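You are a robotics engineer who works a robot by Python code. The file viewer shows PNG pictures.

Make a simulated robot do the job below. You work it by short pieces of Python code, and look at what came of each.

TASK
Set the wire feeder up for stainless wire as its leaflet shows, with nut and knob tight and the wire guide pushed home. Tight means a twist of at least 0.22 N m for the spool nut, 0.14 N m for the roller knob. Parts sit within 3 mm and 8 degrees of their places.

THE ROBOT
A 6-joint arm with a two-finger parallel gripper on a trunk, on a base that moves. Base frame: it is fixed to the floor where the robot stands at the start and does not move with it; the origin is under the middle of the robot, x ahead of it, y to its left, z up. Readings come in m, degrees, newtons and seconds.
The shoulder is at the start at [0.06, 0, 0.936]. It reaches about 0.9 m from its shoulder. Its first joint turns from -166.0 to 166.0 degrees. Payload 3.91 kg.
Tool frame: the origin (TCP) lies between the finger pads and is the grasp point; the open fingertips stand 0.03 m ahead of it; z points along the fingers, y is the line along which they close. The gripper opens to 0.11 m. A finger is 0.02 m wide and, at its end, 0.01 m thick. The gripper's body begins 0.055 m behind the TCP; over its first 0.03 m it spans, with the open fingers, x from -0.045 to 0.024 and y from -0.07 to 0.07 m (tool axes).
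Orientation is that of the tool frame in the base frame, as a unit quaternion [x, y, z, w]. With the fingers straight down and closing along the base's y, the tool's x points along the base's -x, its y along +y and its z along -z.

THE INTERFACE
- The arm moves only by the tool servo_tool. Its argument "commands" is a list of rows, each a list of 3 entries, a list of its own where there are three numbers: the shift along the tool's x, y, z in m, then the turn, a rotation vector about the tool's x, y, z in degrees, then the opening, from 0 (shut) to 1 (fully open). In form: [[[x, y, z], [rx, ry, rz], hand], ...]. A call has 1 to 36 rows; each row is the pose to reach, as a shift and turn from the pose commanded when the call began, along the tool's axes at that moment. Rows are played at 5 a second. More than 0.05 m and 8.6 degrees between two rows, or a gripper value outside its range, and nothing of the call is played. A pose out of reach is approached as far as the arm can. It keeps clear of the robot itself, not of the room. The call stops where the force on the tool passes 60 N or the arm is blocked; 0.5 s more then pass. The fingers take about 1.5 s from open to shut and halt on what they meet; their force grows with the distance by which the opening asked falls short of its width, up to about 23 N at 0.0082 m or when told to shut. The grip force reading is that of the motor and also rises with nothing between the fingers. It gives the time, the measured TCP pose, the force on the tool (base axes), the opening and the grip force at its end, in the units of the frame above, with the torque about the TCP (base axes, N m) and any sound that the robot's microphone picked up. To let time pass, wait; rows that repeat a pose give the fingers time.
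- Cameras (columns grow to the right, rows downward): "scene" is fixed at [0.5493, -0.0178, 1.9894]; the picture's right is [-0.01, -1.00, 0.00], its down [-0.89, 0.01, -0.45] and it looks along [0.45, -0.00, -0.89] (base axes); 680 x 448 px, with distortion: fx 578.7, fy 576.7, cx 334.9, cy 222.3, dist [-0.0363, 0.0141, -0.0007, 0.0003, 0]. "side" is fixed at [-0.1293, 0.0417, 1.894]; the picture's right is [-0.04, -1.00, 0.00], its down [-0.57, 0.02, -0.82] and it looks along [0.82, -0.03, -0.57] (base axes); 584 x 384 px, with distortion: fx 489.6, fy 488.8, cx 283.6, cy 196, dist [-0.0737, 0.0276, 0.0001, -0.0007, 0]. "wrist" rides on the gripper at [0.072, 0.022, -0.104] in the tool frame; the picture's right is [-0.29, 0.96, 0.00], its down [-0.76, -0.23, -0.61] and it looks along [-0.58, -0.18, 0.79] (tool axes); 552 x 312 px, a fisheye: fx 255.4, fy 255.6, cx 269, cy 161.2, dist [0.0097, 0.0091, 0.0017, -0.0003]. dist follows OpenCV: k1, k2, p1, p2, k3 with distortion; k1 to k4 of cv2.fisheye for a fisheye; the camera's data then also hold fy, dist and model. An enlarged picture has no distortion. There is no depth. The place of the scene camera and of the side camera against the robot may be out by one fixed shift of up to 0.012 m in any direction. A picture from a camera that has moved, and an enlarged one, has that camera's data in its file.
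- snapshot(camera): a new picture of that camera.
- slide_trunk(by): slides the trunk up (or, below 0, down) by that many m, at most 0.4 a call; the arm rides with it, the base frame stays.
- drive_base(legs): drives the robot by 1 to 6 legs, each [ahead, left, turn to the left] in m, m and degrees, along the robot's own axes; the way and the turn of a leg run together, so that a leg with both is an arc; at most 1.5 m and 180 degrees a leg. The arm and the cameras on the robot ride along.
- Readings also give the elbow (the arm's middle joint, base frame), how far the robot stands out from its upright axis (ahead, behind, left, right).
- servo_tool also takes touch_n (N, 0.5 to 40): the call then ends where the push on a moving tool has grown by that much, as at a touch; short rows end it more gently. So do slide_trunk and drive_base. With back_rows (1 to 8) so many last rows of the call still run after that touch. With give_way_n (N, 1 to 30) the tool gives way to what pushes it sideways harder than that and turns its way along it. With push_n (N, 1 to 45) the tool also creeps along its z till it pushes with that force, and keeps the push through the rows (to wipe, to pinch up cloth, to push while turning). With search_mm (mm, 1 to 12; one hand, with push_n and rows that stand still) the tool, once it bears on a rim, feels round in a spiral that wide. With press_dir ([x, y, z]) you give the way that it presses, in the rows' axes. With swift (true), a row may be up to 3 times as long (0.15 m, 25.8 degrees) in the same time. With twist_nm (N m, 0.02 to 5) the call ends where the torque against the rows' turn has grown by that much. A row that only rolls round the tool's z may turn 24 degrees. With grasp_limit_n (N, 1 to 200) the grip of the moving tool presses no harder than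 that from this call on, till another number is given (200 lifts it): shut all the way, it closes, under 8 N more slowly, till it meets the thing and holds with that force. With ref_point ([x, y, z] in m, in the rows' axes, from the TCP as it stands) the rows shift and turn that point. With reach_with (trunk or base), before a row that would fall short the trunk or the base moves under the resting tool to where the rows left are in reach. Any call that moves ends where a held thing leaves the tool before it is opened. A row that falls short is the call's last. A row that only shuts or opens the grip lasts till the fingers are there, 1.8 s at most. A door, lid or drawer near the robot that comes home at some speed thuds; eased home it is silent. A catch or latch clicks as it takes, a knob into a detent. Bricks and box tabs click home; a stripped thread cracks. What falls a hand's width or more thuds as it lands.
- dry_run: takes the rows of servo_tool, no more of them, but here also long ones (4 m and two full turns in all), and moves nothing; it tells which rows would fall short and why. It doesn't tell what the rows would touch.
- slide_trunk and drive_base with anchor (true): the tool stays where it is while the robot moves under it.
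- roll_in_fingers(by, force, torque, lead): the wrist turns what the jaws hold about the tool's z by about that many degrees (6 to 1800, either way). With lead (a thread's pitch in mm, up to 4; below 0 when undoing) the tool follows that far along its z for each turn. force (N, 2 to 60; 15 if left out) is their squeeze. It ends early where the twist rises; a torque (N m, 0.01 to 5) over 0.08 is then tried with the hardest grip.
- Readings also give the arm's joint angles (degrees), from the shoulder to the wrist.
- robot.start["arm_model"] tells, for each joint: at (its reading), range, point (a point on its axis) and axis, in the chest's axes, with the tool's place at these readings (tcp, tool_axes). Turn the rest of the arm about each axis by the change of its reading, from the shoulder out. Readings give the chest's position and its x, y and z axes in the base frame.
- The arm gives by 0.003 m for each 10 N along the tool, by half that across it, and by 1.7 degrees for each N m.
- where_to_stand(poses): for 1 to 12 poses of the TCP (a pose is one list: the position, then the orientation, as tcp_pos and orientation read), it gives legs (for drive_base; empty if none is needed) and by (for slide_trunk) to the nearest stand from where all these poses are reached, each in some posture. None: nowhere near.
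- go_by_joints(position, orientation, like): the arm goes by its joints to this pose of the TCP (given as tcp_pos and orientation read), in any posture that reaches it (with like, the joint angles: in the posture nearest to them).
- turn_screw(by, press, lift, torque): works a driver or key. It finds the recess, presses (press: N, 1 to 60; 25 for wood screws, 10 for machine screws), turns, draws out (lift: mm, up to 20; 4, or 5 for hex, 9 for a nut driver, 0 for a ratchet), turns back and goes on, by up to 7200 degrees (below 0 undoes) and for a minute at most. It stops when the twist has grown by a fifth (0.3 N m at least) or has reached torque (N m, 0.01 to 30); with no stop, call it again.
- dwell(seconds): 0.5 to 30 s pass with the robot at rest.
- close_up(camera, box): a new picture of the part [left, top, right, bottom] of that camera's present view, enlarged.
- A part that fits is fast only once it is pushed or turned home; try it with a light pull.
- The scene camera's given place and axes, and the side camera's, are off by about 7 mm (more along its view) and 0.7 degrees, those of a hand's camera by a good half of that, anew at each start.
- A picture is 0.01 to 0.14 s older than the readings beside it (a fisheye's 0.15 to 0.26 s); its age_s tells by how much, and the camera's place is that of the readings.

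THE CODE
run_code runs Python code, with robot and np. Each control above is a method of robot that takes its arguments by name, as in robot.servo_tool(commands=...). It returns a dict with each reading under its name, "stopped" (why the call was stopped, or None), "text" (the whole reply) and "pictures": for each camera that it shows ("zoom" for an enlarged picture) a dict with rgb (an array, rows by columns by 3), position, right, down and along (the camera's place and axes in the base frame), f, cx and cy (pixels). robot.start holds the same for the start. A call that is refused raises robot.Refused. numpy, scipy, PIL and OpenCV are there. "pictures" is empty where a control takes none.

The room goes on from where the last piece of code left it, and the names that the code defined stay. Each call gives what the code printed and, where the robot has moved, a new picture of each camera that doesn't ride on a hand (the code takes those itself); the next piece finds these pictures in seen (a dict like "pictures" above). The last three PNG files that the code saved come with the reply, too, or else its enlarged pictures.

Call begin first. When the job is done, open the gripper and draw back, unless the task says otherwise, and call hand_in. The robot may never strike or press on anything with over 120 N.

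Request:
begin()

```text
The code runs in /workdir/runs/start0.
clock: 0.0
tcp_pos: [0.4055, -0.1549, 1.1958]
orientation: [-0.001, 1.0, 0.0, 0.0]
force: [0.3, 0.1, 0.5]
ft_torque: [-0.05, -0.01, 0.0]
width: 0.1101
grasp_force: 0.0
joint angles: [24.2, 13.7, 0.0, 53.2, 0.0, 113.1, -24.2]
elbow: [0.1119, -0.0248, 1.2949]
trunk travel left (down, up): [-0.376, 0.214]
robot x, y, heading: [-0.0011, -0.001, 0.1]
stands out: [0.457, 0.296, 0.296, 0.296]
chest position: [0.0002, 0.0006, 0.9363]
chest axes: [[1.0, 0.0, -0.0004], [0.0, 1.0, -0.0002], [0.0004, 0.0002, 1.0]]
at 0 s; pictures: scene, side
```

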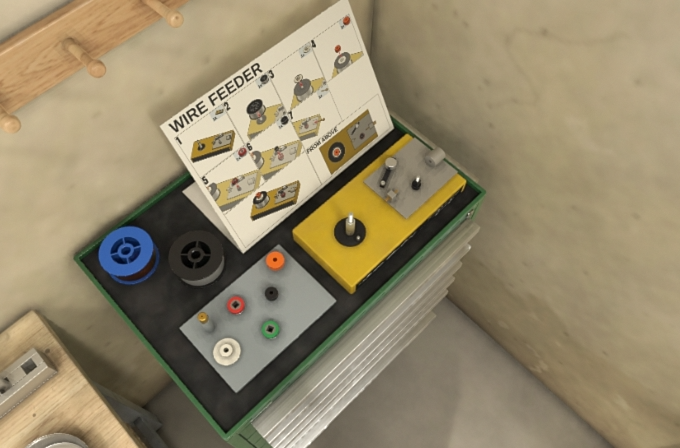

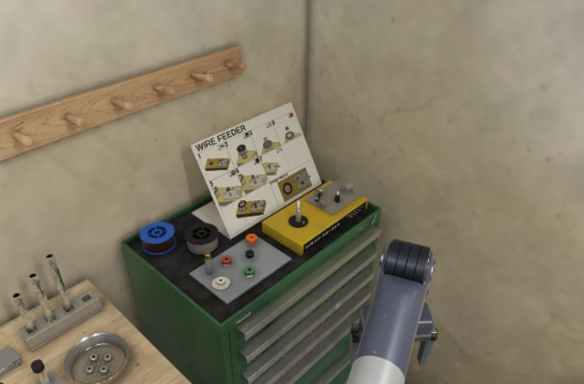

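```python
print(robot.start.keys())
print(robot.start['arm_model'])
from PIL import Image
def save(p,name,scale=1):
    im=Image.fromarray(p['rgb'])
    if scale!=1: im=im.resize((int(im.width*scale),int(im.height*scale)),Image.LANCZOS)
    im.save(name)
r=robot.close_up(camera='scene',box=[150,0,400,250])
print(r['text']); print({k:v for k,v in r['pictures']['zoom'].items() if k!='rgb'}, r['pictures']['zoom']['rgb'].shape)
save(r['pictures']['zoom'],'a.png')
r=robot.close_up(camera='scene',box=[160,90,290,190]);save(r['pictures']['zoom'],'b.png')
r=robot.close_up(camera='scene',box=[260,5,390,105]);save(r['pictures']['zoom'],'c.png')
```

```text
dict_keys(['stopped', 'text', 'clock', 'tcp_pos', 'orientation', 'force', 'ft_torque', 'width', 'grasp_force', 'joint angles', 'elbow', 'trunk travel left (down, up)', 'robot x, y, heading', 'stands out', 'chest position', 'chest axes', 'pictures', 'arm_model'])
{'at': [24.2, 13.68, 0.0, 53.24, 0.0, 113.07, -24.2], 'range': [[-164.0, 164.0], [-84.0, 118.0], [0.0, 0.0], [2.0, 152.0], [-164.0, 164.0], [-115.0, 115.0], [-172.0, 172.0]], 'point': [[0.0597, -0.0001, -0.1654], [0.0597, -0.0002, 0.0002], [0.0832, -0.0108, 0.1063], [0.1115, -0.0236, 0.361], [0.2124, -0.0689, 0.3755], [0.4041, -0.1551, 0.4651], [0.4042, -0.1551, 0.3951]], 'axis': [[0.0004, 0.0002, -1.0], [0.4099, 0.9121, 0.0003], [0.0, 0.0, 0.0], [0.4099, 0.9121, 0.0003], [0.839, -0.3772, 0.3922], [0.4099, 0.9121, 0.0002], [0.0004, 0.0001, -1.0]], 'slides': [False, False, False, False, False, False, False], 'tcp': [0.4042, -0.1551, 0.2601], 'tool_axes': [[-1.0, -0.0001, -0.0004], [-0.0001, 1.0, 0.0001], [0.0004, 0.0001, -1.0]]}
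1.78 times; it has an f, cx and cy of its own
{'position': array([ 0.5493, -0.0178,  1.9894]), 'right': array([-0.0058, -1.    ,  0.    ]), 'down': array([-0.893 ,  0.0052, -0.45  ]), 'along': array([ 0.45  , -0.0026, -0.893 ]), 'f': 1028.3, 'cx': 447.4, 'cy': 399.2, 'age_s': 0.094} (449, 680, 3)
at 0 s; pictures: a.png, b.png, c.png
```

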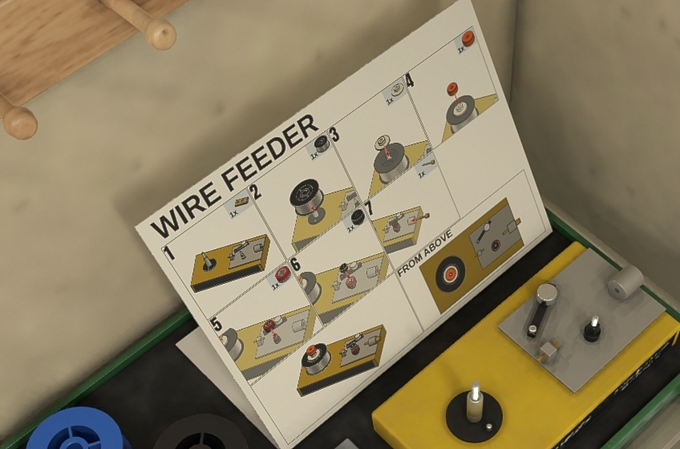

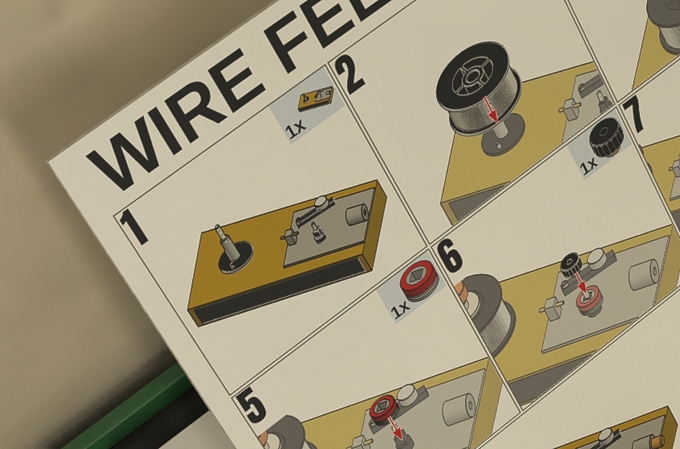

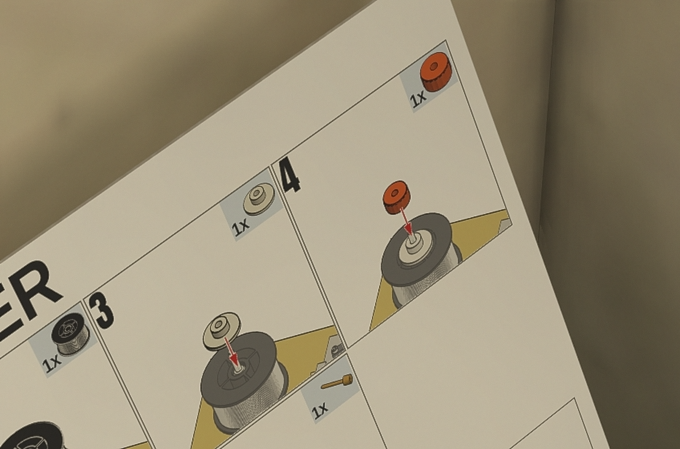

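```python
r=robot.close_up(camera='scene',box=[195,150,295,230]);save(r['pictures']['zoom'],'a.png',1.5)
r=robot.close_up(camera='scene',box=[250,90,350,170]);save(r['pictures']['zoom'],'b.png',1.5)
r=robot.close_up(camera='scene',box=[295,100,395,185]);save(r['pictures']['zoom'],'c.png',1.5)
```

```text
at 0 s; pictures: a.png, b.png, c.png
```

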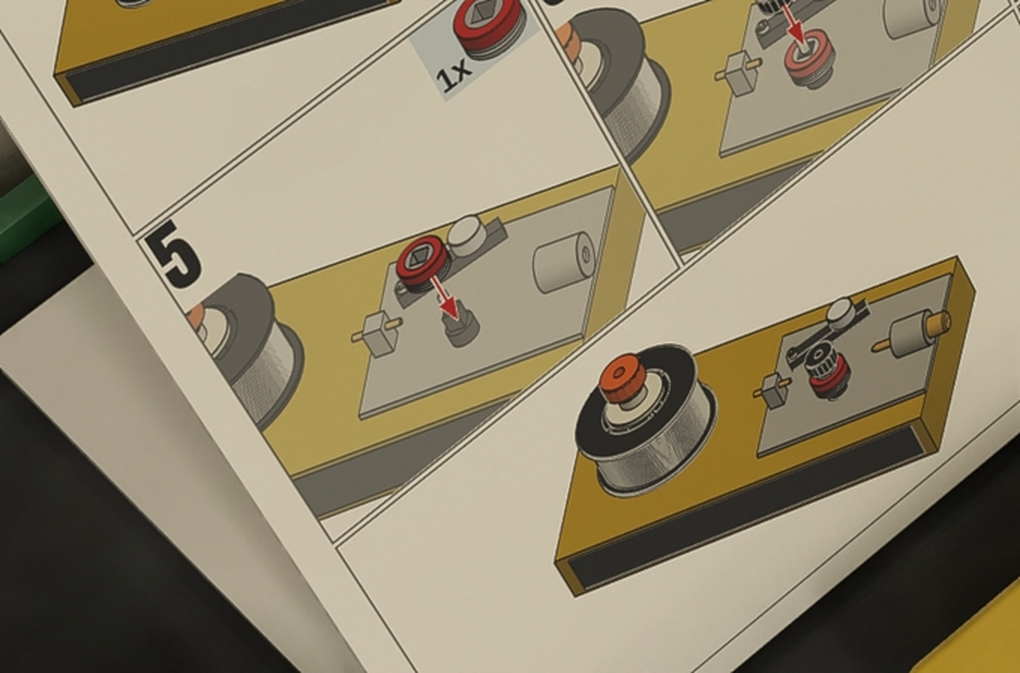

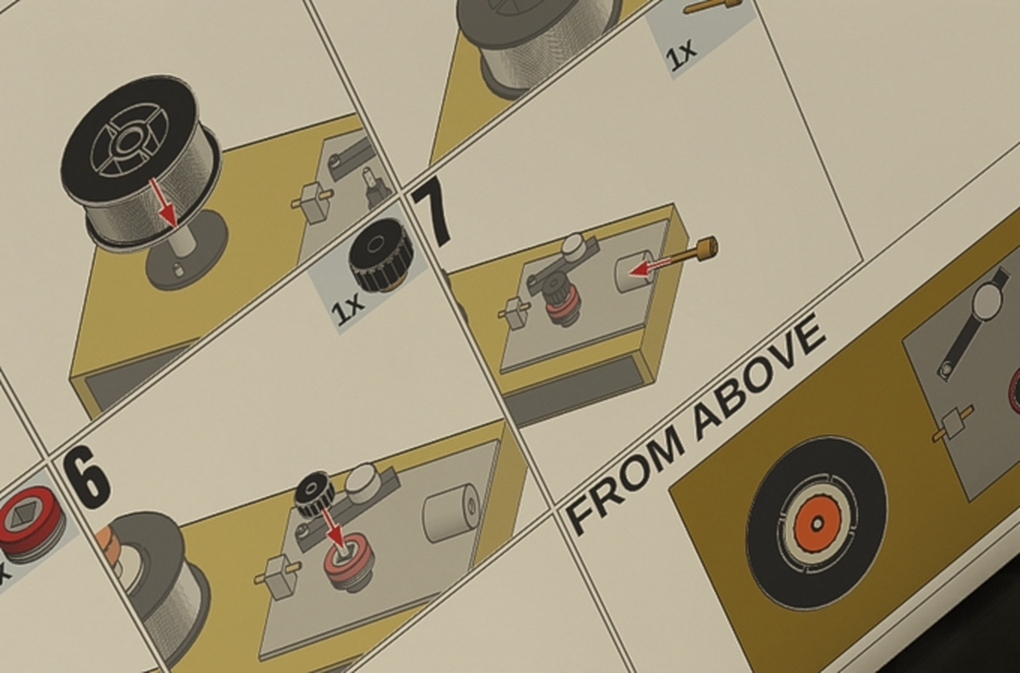

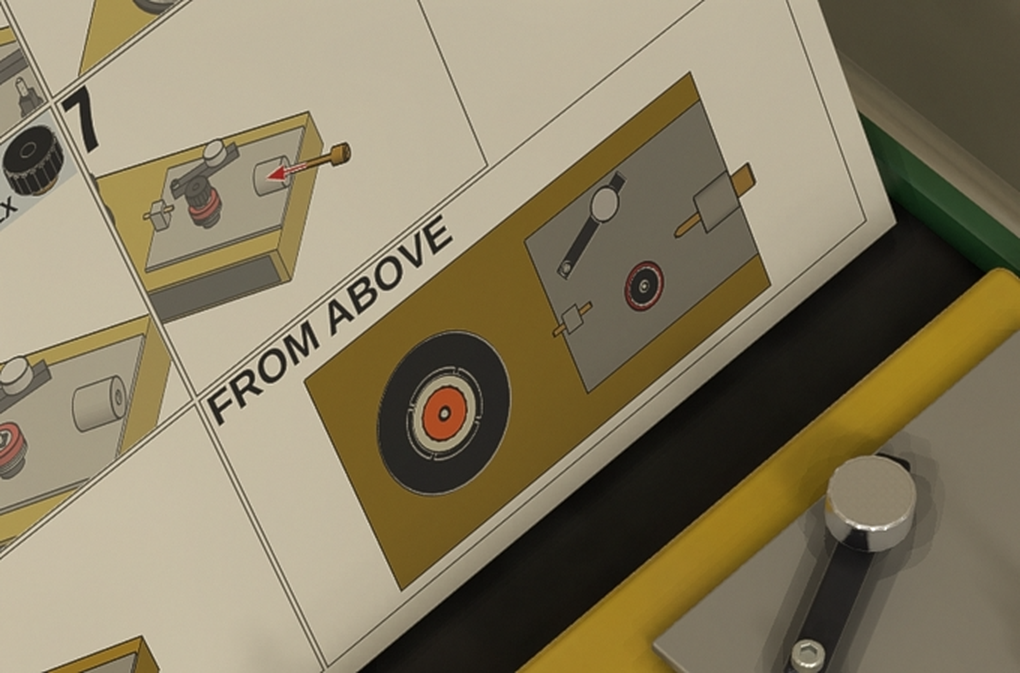

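```python
r=robot.close_up(camera='scene',box=[350,130,470,230]);save(r['pictures']['zoom'],'a.png',1.5)
r=robot.close_up(camera='scene',box=[170,240,340,390]);save(r['pictures']['zoom'],'b.png',1.5)
r=robot.close_up(camera='scene',box=[90,210,240,300]);save(r['pictures']['zoom'],'c.png',1.5)
```

```text
at 0 s; pictures: a.png, b.png, c.png
```

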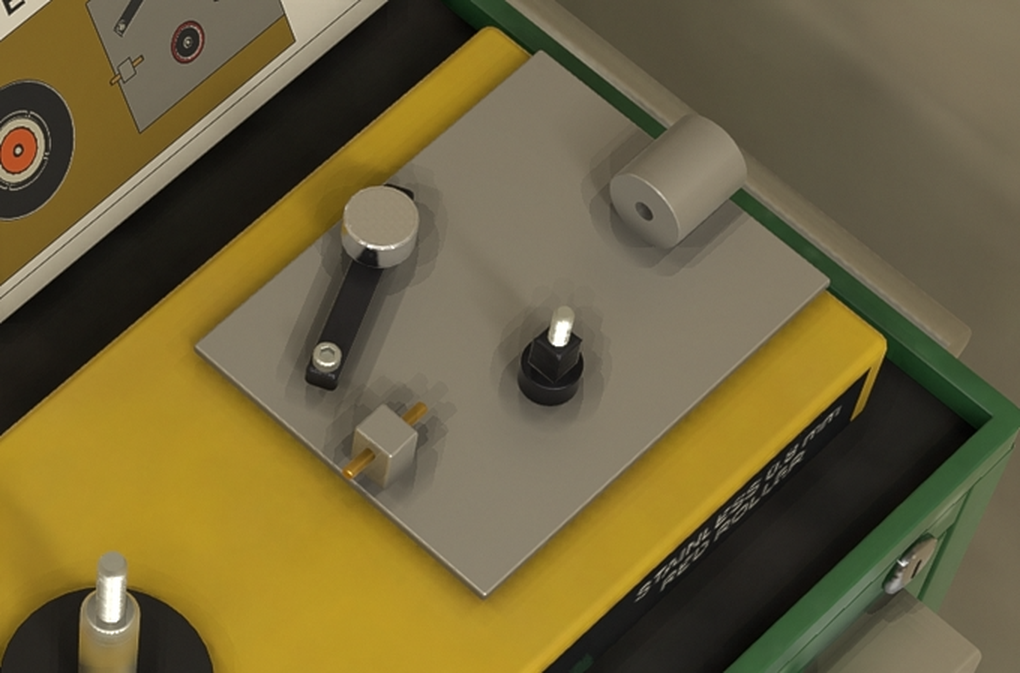

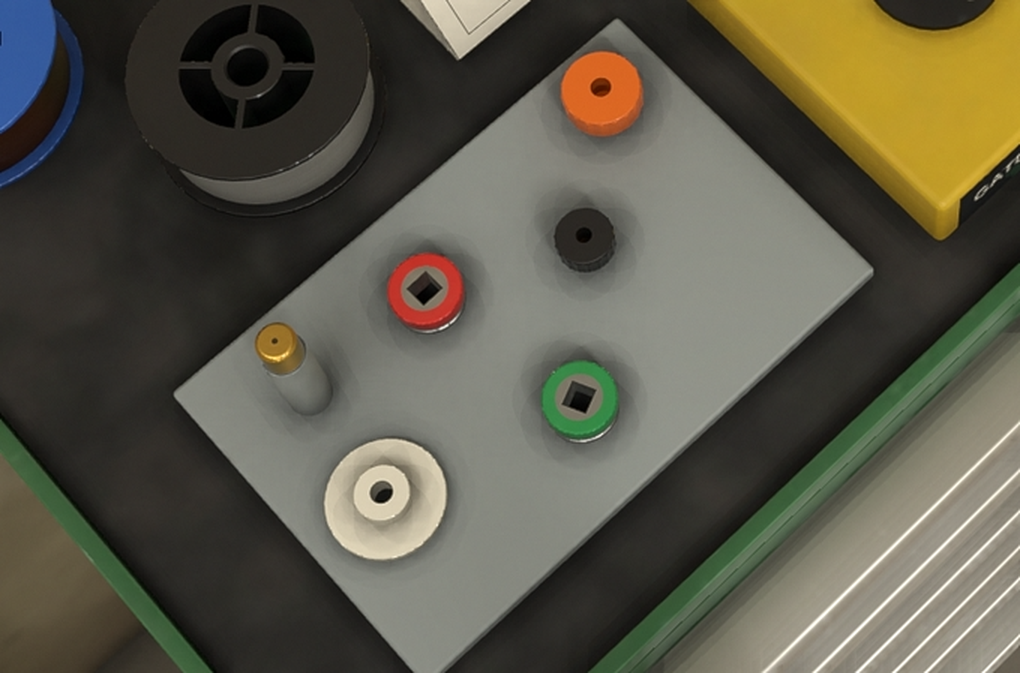

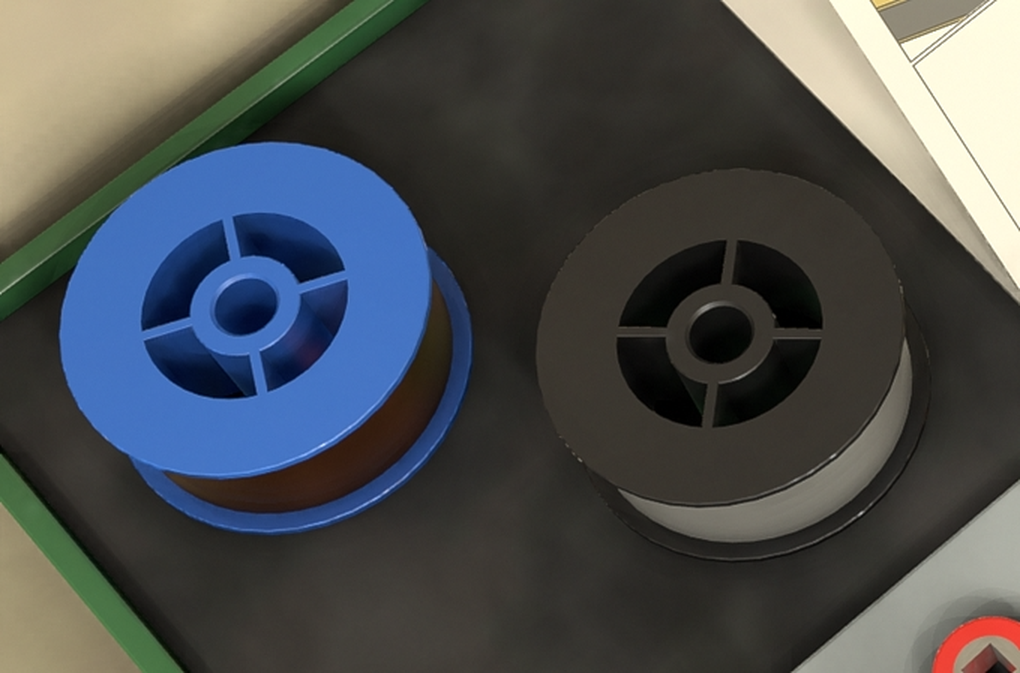

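```python
r=robot.close_up(camera='side',box=[290,185,390,255]);save(r['pictures']['zoom'],'a.png',1.7)
r=robot.close_up(camera='scene',box=[310,195,410,275]);save(r['pictures']['zoom'],'b.png',1.5)
r=robot.close_up(camera='side',box=[180,220,290,305]);save(r['pictures']['zoom'],'c.png',1.7)
```

```text
at 0 s; pictures: a.png, b.png, c.png
```

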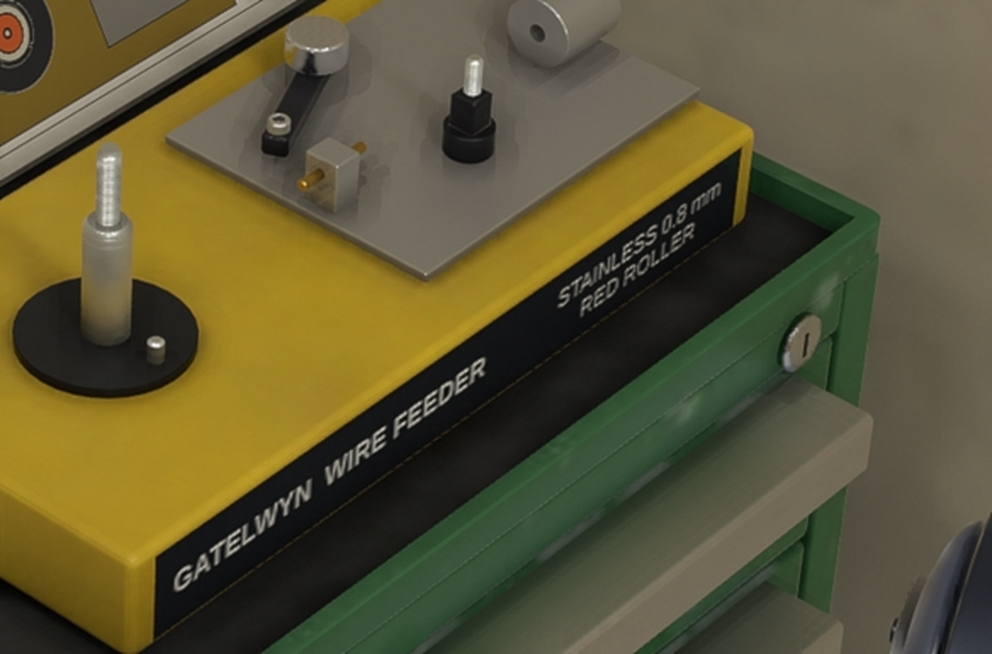

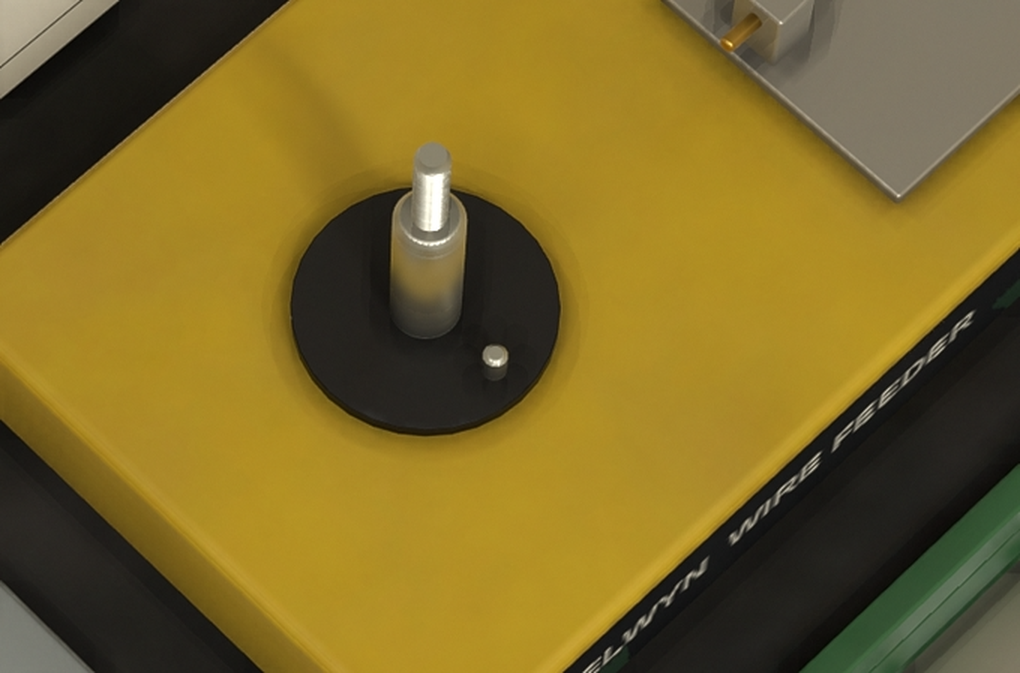

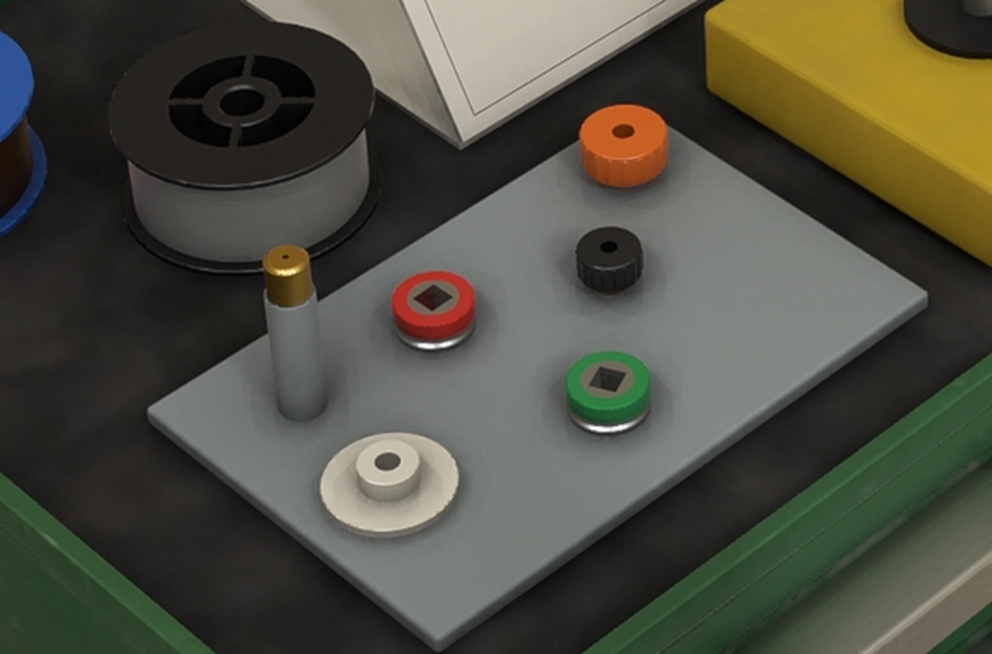

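```python
import cv2
from scipy.spatial.transform import Rotation as Rot
np.set_printoptions(precision=4,suppress=True,linewidth=160)
def meta(p): return {k:v for k,v in p.items() if k!='rgb'}
S0=robot.snapshot(camera='scene')['pictures']['scene']; D0=robot.snapshot(camera='side')['pictures']['side']
W0=robot.snapshot(camera='wrist')['pictures']['wrist']
print(meta(S0));print(meta(D0));print(meta(W0))
def camR(p):
    M=np.array([p['right'],p['down'],p['along']],float).T
    U,_,Vt=np.linalg.svd(M); return U@Vt
def Kof(p): return np.array([[p['f'],0,p['cx']],[0,p.get('fy',p['f']),p['cy']],[0,0,1.]])
def isfish(p): return 'fish' in str(p.get('model',''))
def ray(p,u,v):
    pt=np.array([[[u,v]]],float)
    if 'dist' in p and p['dist'] is not None:
        d=np.array(p['dist'],float)
        xy=(cv2.fisheye.undistortPoints(pt,Kof(p),d) if isfish(p) else cv2.undistortPoints(pt,Kof(p),d))[0,0]
    else: xy=[(u-p['cx'])/p['f'],(v-p['cy'])/p.get('fy',p['f'])]
    d=camR(p)@np.array([xy[0],xy[1],1.]); return np.array(p['position'],float),d/np.linalg.norm(d)
def proj(p,X):
    X=np.atleast_2d(np.array(X,float)); c=(X-np.array(p['position']))@camR(p)
    if 'dist' in p and p['dist'] is not None:
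        d=np.array(p['dist'],float)
        if isfish(p): uv=cv2.fisheye.projectPoints(c[:,None,:],np.zeros(3),np.zeros(3),Kof(p),d)[0][:,0]
        else: uv=cv2.projectPoints(c,np.zeros(3),np.zeros(3),Kof(p),d)[0][:,0]
    else: uv=np.c_[c[:,0]/c[:,2]*p['f']+p['cx'],c[:,1]/c[:,2]*p.get('fy',p['f'])+p['cy']]
    return uv if len(uv)>1 else uv[0]
def tri(*obs):
    A=np.zeros((3,3));b=np.zeros(3);rs=[ray(*o) for o in obs]
    for o,d in rs:
        M=np.eye(3)-np.outer(d,d);A+=M;b+=M@o
    X=np.linalg.solve(A,b)
    return X,np.array([np.linalg.norm(np.cross(X-o,d)) for o,d in rs])
def onz(p,u,v,z):
    o,d=ray(p,u,v); return o+d*(z-o[2])/d[2]
def cu(cam,box): return robot.close_up(camera=cam,box=[int(b) for b in box])['pictures']['zoom']
zs1=cu('scene',[350,130,470,230]);zs2=cu('scene',[170,240,340,390]);zs3=cu('scene',[310,195,410,275]);zs4=cu('scene',[90,210,240,300])
zd1=cu('side',[290,185,390,255]);zd2=cu('side',[180,220,290,305])
def T(a,ua,b,ub): return tri((a,ua[0]/1.5,ua[1]/1.5),(b,ub[0]/1.7,ub[1]/1.7))
P={}
for n,a,ua,b,ub in [('spindle top',zs3,(432,157),zd1,(109,150)),('pin top',zs3,(495,354),zd1,(156,342)),('shaft top',zs1,(563,313),zd1,(474,59)),
 ('plate c1',zs1,(484,597),zd1,(425,277)),('plate c2',zs1,(196,347),zd1,(166,139)),('plate c3',zs1,(829,283),zd1,(699,91)),('hole',zs1,(643,211),zd1,(538,33)),
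 ('nut',zs2,(601,87),zd2,(623,131)),('knob',zs2,(584,235),zd2,(609,246)),('red',zs2,(425,288),zd2,(433,297)),('green',zs2,(579,397),zd2,(608,379)),('washer',zs2,(381,491),zd2,(387,461)),
 ('guide',zs2,(274,341),zd2,(286,257)),('spool',zs2,(247,66),zd2,(241,101)),('tray1',zs2,(174,393),zd2,(149,410)),('tray2',zs2,(873,269),zd2,(927,296)),('leaf',zs2,(459,58),zd2,(462,147))]:
    X,e=T(a,ua,b,ub);P[n]=X;print(n,X,e)
for n,a,b in [('leafTL',(161,124),(191,145)),('leafTR',(349,0),(291,102)),('cab FL',(226,440),(223,324)),('cab BL',(75,258),(121,243)),('cab FR',(486,193),(381,209))]:
    print(n,*tri((S0,*a),(D0,*b)))
save(W0,'a.png',2)
```

```text
{'position': array([ 0.5493, -0.0178,  1.9894]), 'right': array([-0.0058, -1.    ,  0.    ]), 'down': array([-0.893 ,  0.0052, -0.45  ]), 'along': array([ 0.45  , -0.0026, -0.893 ]), 'f': 578.7, 'cx': 334.9, 'cy': 222.3, 'fy': 576.7, 'dist': array([-0.0363,  0.0141, -0.0007,  0.0003,  0.    ]), 'model': 'radial', 'age_s': 0.094}
{'position': array([-0.1293,  0.0417,  1.894 ]), 'right': array([-0.0381, -0.9993,  0.    ]), 'down': array([-0.5704,  0.0217, -0.8211]), 'along': array([ 0.8205, -0.0313, -0.5708]), 'f': 489.6, 'cx': 283.6, 'cy': 196.0, 'fy': 488.8, 'dist': array([-0.0737,  0.0276,  0.0001, -0.0007,  0.    ]), 'model': 'radial', 'age_s': 0.09}
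{'position': array([ 0.3306, -0.1321,  1.3   ]), 'right': array([0.2896, 0.9571, 0.0009]), 'down': array([ 0.7599, -0.2305,  0.6078]), 'along': array([ 0.582 , -0.1754, -0.7941]), 'f': 255.4, 'cx': 269.0, 'cy': 161.2, 'fy': 255.6, 'dist': array([ 0.0097,  0.0091,  0.0017, -0.0003]), 'model': 'fisheye', 'age_s': 0.243}
spindle top [ 1.0314 -0.0477  1.0671] [0.0013 0.0013]
pin top [ 1.0146 -0.0629  1.0036] [0.0015 0.0015]
shaft top [ 1.1314 -0.1792  1.0304] [0.0027 0.0027]
plate c1 [ 1.0578 -0.1559  0.9945] [0.0027 0.0027]
plate c2 [ 1.1443 -0.0763  0.9908] [0.0018 0.0018]
plate c3 [ 1.1643 -0.2656  0.9926] [0.0037 0.0037]
hole [ 1.1813 -0.2097  1.0066] [0.0028 0.0028]
nut [0.9804 0.0935 0.9776] [0.0003 0.0003]
knob [0.9136 0.0977 0.9781] [0.0001 0.0001]
red [0.8921 0.162  0.9747] [0.0004 0.0004]
green [0.8455 0.0969 0.9757] [0.0001 0.0001]
washer [0.8076 0.1731 0.9758] [0.0006 0.0006]
guide [0.8518 0.2076 1.0316] [0.0014 0.0014]
spool [0.9832 0.2395 0.995 ] [0.0012 0.0012]
tray1 [0.8523 0.2629 0.9607] [0.0017 0.0017]
tray2 [ 0.9058 -0.0209  0.9564] [0.0015 0.0015]
leaf [1.0062 0.1589 0.9504] [0.0005 0.0005]
leafTL [1.1269 0.2649 1.2086] [0.0025 0.0025]
leafTR [ 1.4124 -0.0458  1.2099] [0.0035 0.0035]
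cab FL [0.6549 0.1588 0.9802] [0.0025 0.0025]
cab BL [0.9939 0.4846 0.9561] [0.0024 0.0024]
cab FR [ 1.137  -0.3281  0.9538] [0.0044 0.0044]
at 0 s; pictures: a.png
```

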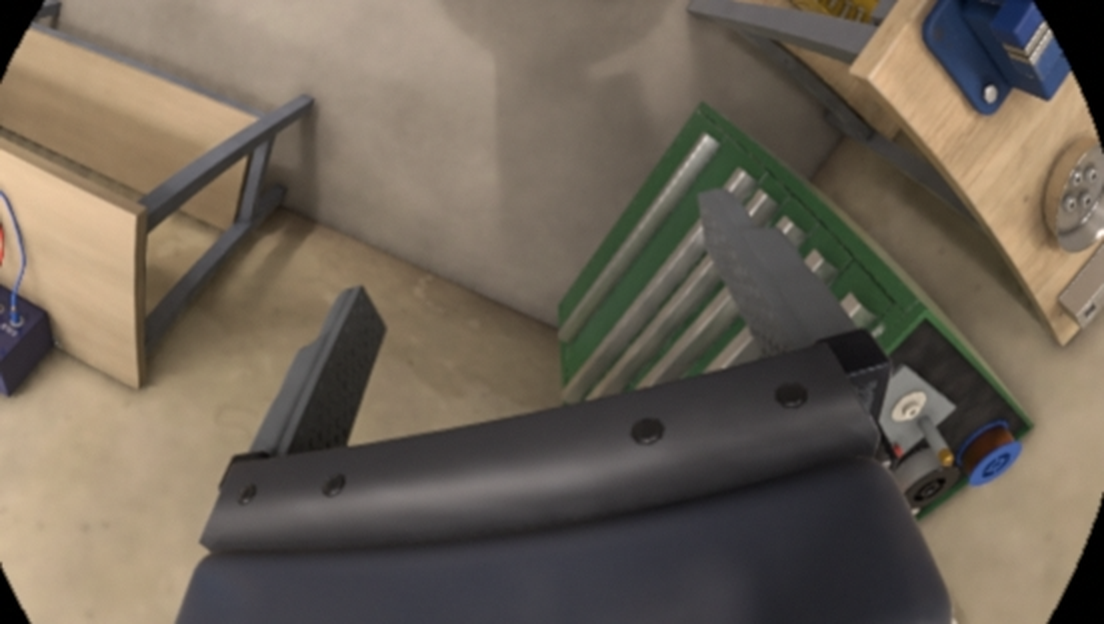

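```python
e1=(P['plate c3']-P['plate c1']);e1[2]=0;e1/=np.linalg.norm(e1);print(e1,np.degrees(np.arctan2(e1[1],e1[0])))
e2=np.cross([0,0,1],e1)
def uv(X): X=np.array(X);return np.array([X@e1,X@e2,X[2]])
for n in P: print(n,uv(P[n]))
for n,p,px,z in [('wall r1',S0,(449,298),0),('wall r2',S0,(630,447),0),('wall r w1',W0,(142,103),0),('wall r w2',W0,(278,163),0),('table leg',W0,(155,50),0),('table leg back',W0,(141,97),0),('cab floor FL',W0,(351,51),0),('cab floor FR',W0,(280,152),0),('bench leg',W0,(346,3),0),
  ('cabFL',S0,(226,440),0.96),('cabFR',S0,(486,193),0.96),('cabBL',S0,(75,258),0.96),('bench corner',S0,(34,311),0.9),('bench edge',S0,(146,447),0.9),('table corner',W0,(70,104),0.8),('table corner b',W0,(70,192),0.8),('bench front corner',W0,(427,36),0.9)]:
    X=onz(p,*px,z);print(n,X,uv(X))
print(tri((S0,34,311),(D0,88,280)))
```

```text
[ 0.6965 -0.7176  0.    ] -45.85499203464961
spindle top [0.7526 0.7069 1.0671]
pin top [0.7518 0.6842 1.0036]
shaft top [0.9166 0.687  1.0304]
plate c1 [0.8486 0.6505 0.9945]
plate c2 [0.8517 0.768  0.9908]
plate c3 [1.0015 0.6505 0.9926]
hole [0.9733 0.7016 1.0066]
nut [0.6157 0.7687 0.9776]
knob [0.5662 0.7237 0.9781]
red [0.5051 0.753  0.9747]
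green [0.5193 0.6742 0.9757]
washer [0.4383 0.7001 0.9758]
guide [0.4443 0.7558 1.0316]
spool [0.5129 0.8724 0.995 ]
tray1 [0.405  0.7947 0.9607]
tray2 [0.6458 0.6354 0.9564]
leaf [0.5867 0.8327 0.9504]
wall r1 [ 1.2416 -0.4345  0.    ] [1.1765 0.5883 0.    ]
wall r2 [ 0.7243 -0.9785  0.    ] [ 1.2066 -0.1618  0.    ]
wall r w1 [ 0.6469 -1.0162  0.    ] [ 1.1797 -0.2436  0.    ]
wall r w2 [ 1.3142 -0.3679  0.    ] [1.1793 0.6868 0.    ]
table leg [ 0.3959 -0.7835  0.    ] [ 0.838  -0.2616  0.    ]
table leg back [ 0.6103 -1.0018  0.    ] [ 1.1439 -0.2598  0.    ]
cab floor FL [0.7182 0.1964 0.    ] [0.3593 0.6521 0.    ]
cab floor FR [ 1.2341 -0.3325  0.    ] [1.0981 0.654  0.    ]
bench leg [0.4654 0.2195 0.    ] [0.1666 0.4869 0.    ]
cabFL [0.6573 0.1649 0.96  ] [0.3394 0.5865 0.96  ]
cabFR [ 1.1336 -0.3308  0.96  ] [1.0269 0.5831 0.96  ]
cabBL [0.9927 0.4853 0.96  ] [0.3432 1.0504 0.96  ]
bench corner [0.9046 0.5745 0.9   ] [0.2178 1.0492 0.9   ]
bench edge [0.6516 0.3171 0.9   ] [0.2263 0.6885 0.9   ]
table corner [ 0.3704 -0.6799  0.8   ] [ 0.7459 -0.2078  0.8   ]
table corner b [ 0.6247 -0.9485  0.8   ] [ 1.1157 -0.2124  0.8   ]
bench front corner [0.4468 0.1115 0.9   ] [0.2312 0.3983 0.9   ]
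(array([0.9065, 0.5745, 0.8923]), array([0.0036, 0.0036]))
at 0 s; pictures: none, as the robot has not moved
```

```python
def B(u,v,z): return e1*u+e2*v+np.array([0,0,z])
last=None
def show(r,full=False):
    global last
    last=r
    if full: print(r['text']);return
    print('t',r.get('clock'),'uvz',uv(r['tcp_pos']),'F',np.array([np.array(r['force'])@e1,np.array(r['force'])@e2,r['force'][2]]).round(1),'Tq',r.get('ft_torque'),'w',r['width'],'g',r['grasp_force'],'stop',r['stopped'],'J',r['joint angles'])
r=robot.slide_trunk(by=0.17);show(r,1)
d=B(0.45,0.03,0)
r=robot.drive_base(legs=[[d[0],d[1],0]]);show(r,1)
W1=robot.snapshot(camera='wrist')['pictures']['wrist'];save(W1,'a.png',2)
```

```text
clock: 2.5
tcp_pos: [0.4053, -0.1543, 1.3659]
orientation: [-0.001, 1.0, 0.0, 0.0]
force: [-0.1, -0.3, 0.2]
ft_torque: [0.0, 0.02, 0.0]
width: 0.1101
grasp_force: 0.1
joint angles: [24.2, 13.8, 0.0, 52.6, 0.0, 113.6, -24.2]
elbow: [0.1139, -0.0263, 1.4639]
trunk travel left (down, up): [-0.546, 0.044]
robot x, y, heading: [-0.0011, -0.001, 0.1]
stands out: [0.457, 0.296, 0.296, 0.296]
chest position: [-0.0004, 0.0001, 1.1036]
chest axes: [[1.0, 0.0, -0.0004], [0.0, 1.0, -0.0002], [0.0004, 0.0002, 1.0]]
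clock: 5.5
tcp_pos: [0.7448, -0.4613, 1.3657]
orientation: [0.003, 1.0, 0.001, 0.0]
force: [0.2, -1.4, 0.2]
ft_torque: [-0.01, -0.02, -0.02]
width: 0.1101
grasp_force: 0.0
joint angles: [24.2, 13.8, 0.0, 52.6, 0.0, 113.6, -24.2]
elbow: [0.451, -0.3311, 1.4645]
trunk travel left (down, up): [-0.544, 0.046]
robot x, y, heading: [0.3411, -0.304, -0.5]
stands out: [0.457, 0.296, 0.296, 0.296]
chest position: [0.3389, -0.3058, 1.1025]
chest axes: [[1.0, -0.0046, -0.0004], [0.0046, 1.0, -0.0001], [0.0004, 0.0001, 1.0]]
at 6 s; pictures: scene, side, a.png
```

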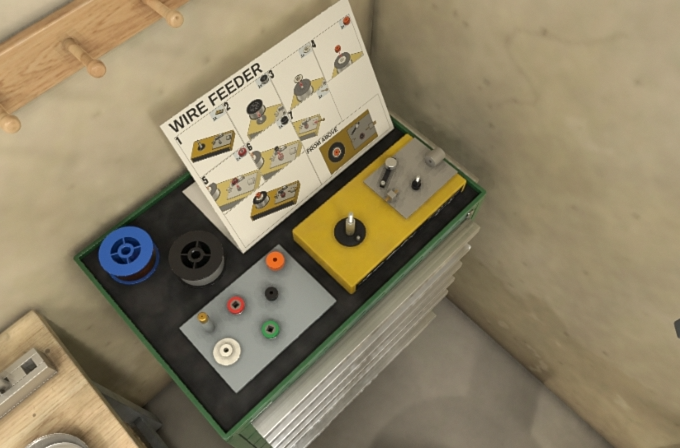

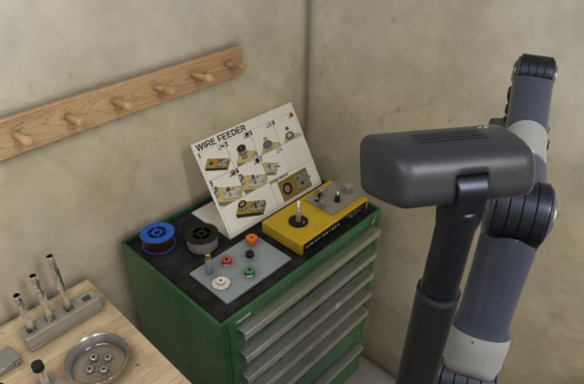

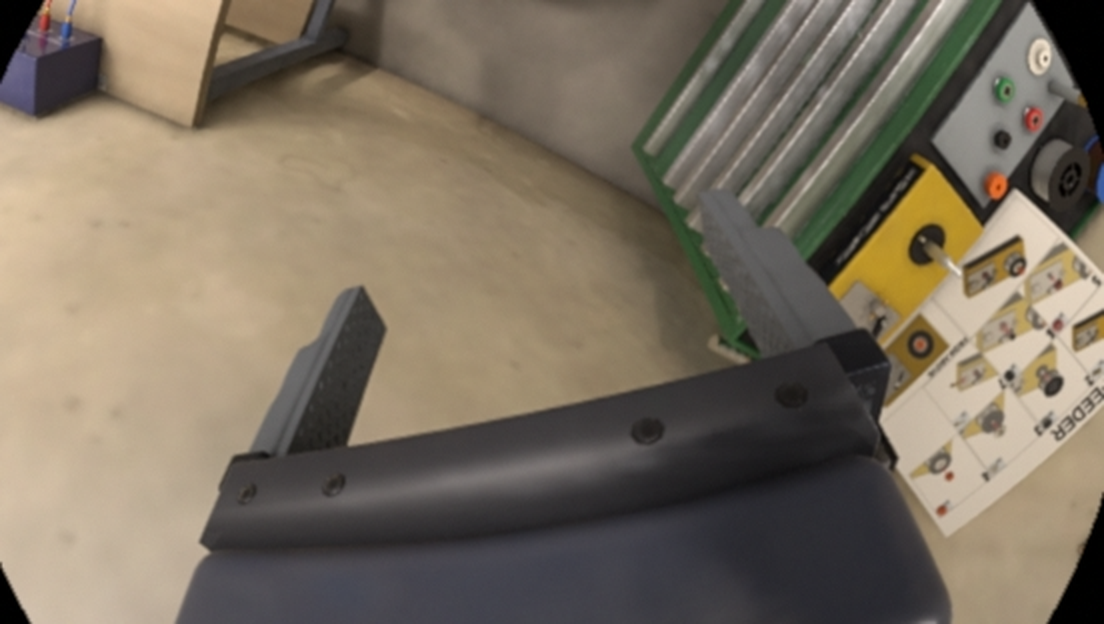

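```python
X,e=tri((W0,70,192),(W1,98,63));print(uv(X),e, uv(onz(W0,70,104,X[2])))
X,e=tri((W0,141,97),(W1,172,19));print(uv(X),e)
r=robot.drive_base(legs=[[0,0,44.15]]);show(r);print(r['robot x, y, heading'])
c=uv(r['chest position']);print(c)
r=robot.drive_base(legs=[[0.16-c[1],-(0.70-c[0]),0]]);show(r,1);print(uv(r['chest position']))
W2=robot.snapshot(camera='wrist')['pictures']['wrist'];save(W2,'a.png',2)
```

```text
[ 1.1736 -0.2351  0.7621] [0.0037 0.0037] [ 0.7778 -0.2346  0.7621]
[ 1.1411 -0.257   0.0042] [0.0014 0.0014]
t 7.8 uvz [0.6155 0.4331 1.3655] F [-1.1 -0.5  0.4] Tq [0.0, 0.01, 0.01] w 0.1101 g 0.0 stop None J [24.2, 13.8, 0.0, 52.6, -0.1, 113.6, -24.2]
[0.3389, -0.3057, 43.3]
[0.455  0.0301 1.1025]
clock: 10.0
tcp_pos: [1.002, -0.2281, 1.3655]
orientation: [-0.37, 0.929, 0.0, 0.0]
force: [0.5, -0.9, 0.5]
ft_torque: [0.01, 0.03, -0.05]
width: 0.1101
grasp_force: 0.0
joint angles: [24.2, 13.8, 0.0, 52.6, 0.0, 113.6, -24.2]
elbow: [0.7016, -0.335, 1.4653]
trunk travel left (down, up): [-0.544, 0.046]
robot x, y, heading: [0.6021, -0.3919, 43.3]
stands out: [0.457, 0.296, 0.296, 0.296]
chest position: [0.6026, -0.3929, 1.1034]
chest axes: [[0.727, 0.6866, -0.0004], [-0.6866, 0.727, -0.0001], [0.0002, 0.0003, 1.0]]
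[0.7016 0.1588 1.1034]
at 10 s; pictures: scene, side, a.png
```

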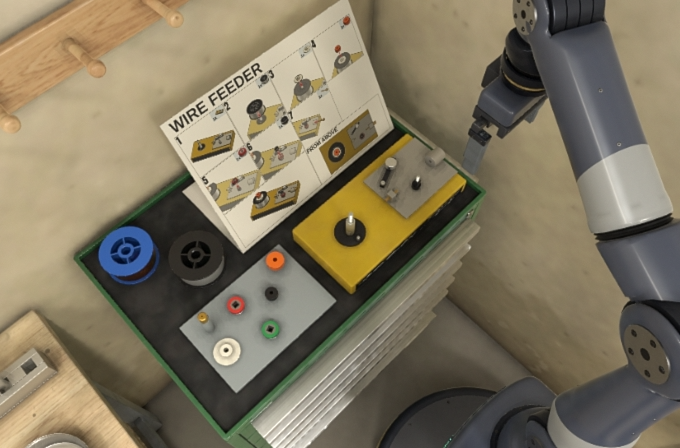

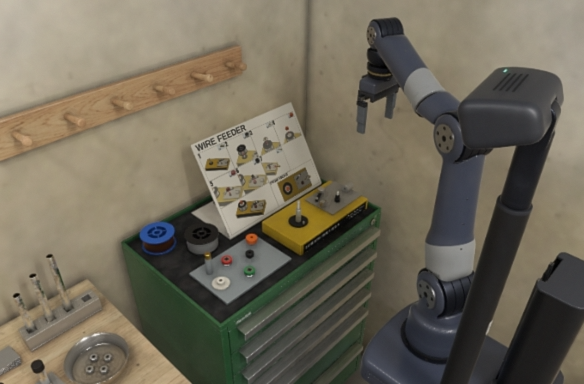

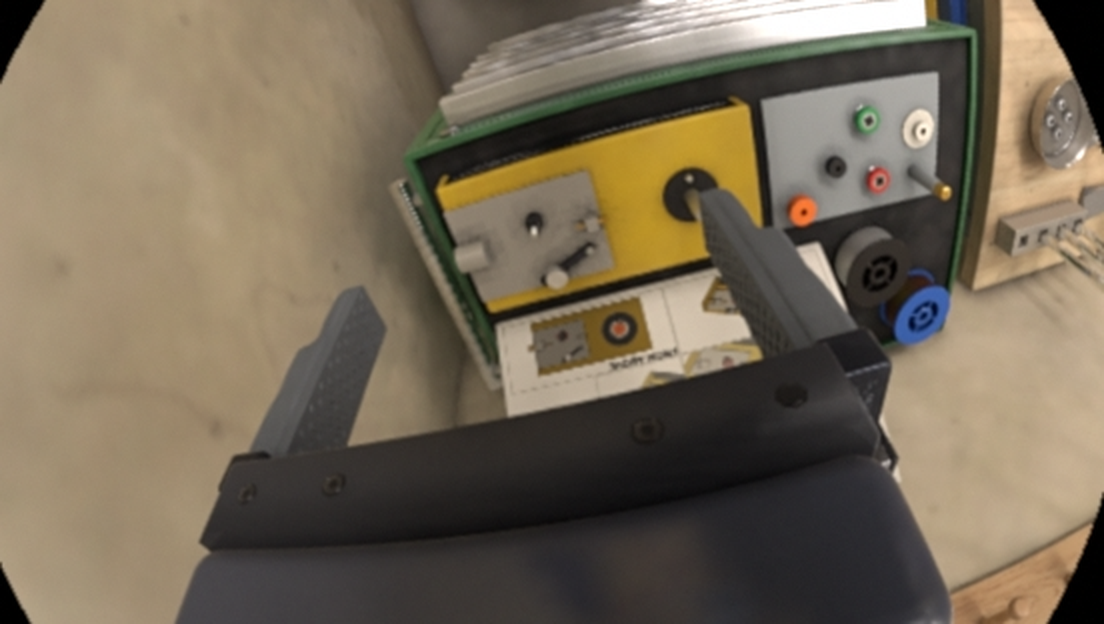

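```python
E=np.array([e1,e2,[0,0,1.]]).T   # uvz -> base
def Rz(a): return Rot.from_euler('z',a,degrees=True).as_matrix()
def Rx(a): return Rot.from_euler('x',a,degrees=True).as_matrix()
def Ry(a): return Rot.from_euler('y',a,degrees=True).as_matrix()
RD=np.array([[0,-1,0],[-1,0,0],[0,0,-1.]]).T  # columns tool x,y,z in uvz
def Rd(yaw=0): return Rz(yaw)@RD
def pose(r=None):
    r=r or last
    return E.T@np.array(r['tcp_pos']), E.T@Rot.from_quat(r['orientation']).as_matrix()
def Fu(r=None):
    r=r or last; return E.T@np.array(r['force'])
def Tu(r=None):
    r=r or last; return E.T@np.array(r['ft_torque'])
def show(r,full=False):
    global last
    last=r
    if full: print(r['text'])
    p,R=pose(r); rv=Rot.from_matrix(R@RD.T).as_euler('zxy',degrees=True)
    ex={k:v for k,v in r.items() if k not in('stopped','text','clock','tcp_pos','orientation','force','ft_torque','width','grasp_force','joint angles','elbow','trunk travel left (down, up)','robot x, y, heading','stands out','chest position','chest axes','pictures')}
    print('t',r.get('clock'),'p',p,'ypr',rv.round(1),'F',Fu(r).round(1),'Tq',Tu(r).round(2),'w',r['width'],'g',r['grasp_force'],'stop',r['stopped'],'J',r['joint angles'],ex if ex else '')
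HAND=1.0
def mkrows(p0,R0,p,R,hand,step=0.03,astep=7,hold=0):
    dp=R0.T@(np.array(p)-p0); rv=Rot.from_matrix(R0.T@R).as_rotvec(degrees=True)
    n=int(max(1,np.ceil(np.linalg.norm(dp)/step),np.ceil(np.linalg.norm(rv)/astep)))
    rows=[[list(map(float,dp*(i+1)/n)),list(map(float,rv*(i+1)/n)),float(hand)] for i in range(n)]
    return rows+[rows[-1]]*hold
def go(p=None,R=None,hand=None,step=0.03,astep=7,hold=0,quiet=False,**kw):
    global HAND,last
    if hand is not None: HAND=hand
    p0,R0=pose()
    p=p0 if p is None else np.array(p,float); R=R0 if R is None else R
    for it in range(6):
        p0,R0=pose()
        rows=mkrows(p0,R0,p,R,HAND,step,astep,hold)
        r=robot.servo_tool(commands=rows[:36],**kw); last=r
        if len(rows)<=36 or r['stopped']: break
    if not quiet or r['stopped']: show(r)
    return r
def dry(p,R):
    p0,R0=pose(); return robot.dry_run(commands=mkrows(p0,R0,p,R,HAND,0.1,15))['text']
print(last['tcp_pos'],last['orientation'])
VIEWS={}
def wsnap(name):
    w=robot.snapshot(camera='wrist')['pictures']['wrist']; w['pose']=pose(); VIEWS[name]=w; return w
r=go([0.88,0.70,1.20],Rd(0),hold=2);print(r['text'],r['pictures'].keys())
save(wsnap('f0'),'a.png',2)
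```

```text
[1.002, -0.2281, 1.3655] [-0.37, 0.929, 0.0, 0.0]
t 12.7 p [0.8826 0.7014 1.2011] ypr [-0.2 -0.3 -0. ] F [0.3 0.6 0.9] Tq [0.01 0.   0.  ] w 0.1101 g 0.1 stop None J [19.8, 34.0, 0.0, 53.6, -0.1, 92.6, -20.3] {'mean force': [-0.14, 0.09, 0.2], "joints allow a turn about the tool's z of": [190.0, -150.0]}
clock: 12.7
tcp_pos: [1.118, -0.1448, 1.2011]
orientation: [-0.374, 0.928, -0.001, -0.002]
force: [0.6, 0.2, 0.9]
mean force: [-0.14, 0.09, 0.2]
ft_torque: [0.01, -0.01, 0.0]
width: 0.1101
grasp_force: 0.1
joint angles: [19.8, 34.0, 0.0, 53.6, -0.1, 92.6, -20.3]
elbow: [0.8103, -0.2788, 1.421]
joints allow a turn about the tool's z of: [190.0, -150.0]
trunk travel left (down, up): [-0.544, 0.046]
robot x, y, heading: [0.602, -0.3919, 43.3]
stands out: [0.596, 0.296, 0.296, 0.296]
chest position: [0.6029, -0.3926, 1.1035]
chest axes: [[0.727, 0.6866, -0.0008], [-0.6866, 0.727, 0.0], [0.0005, 0.0006, 1.0]] dict_keys([])
at 13 s; pictures: scene, side, a.png
```

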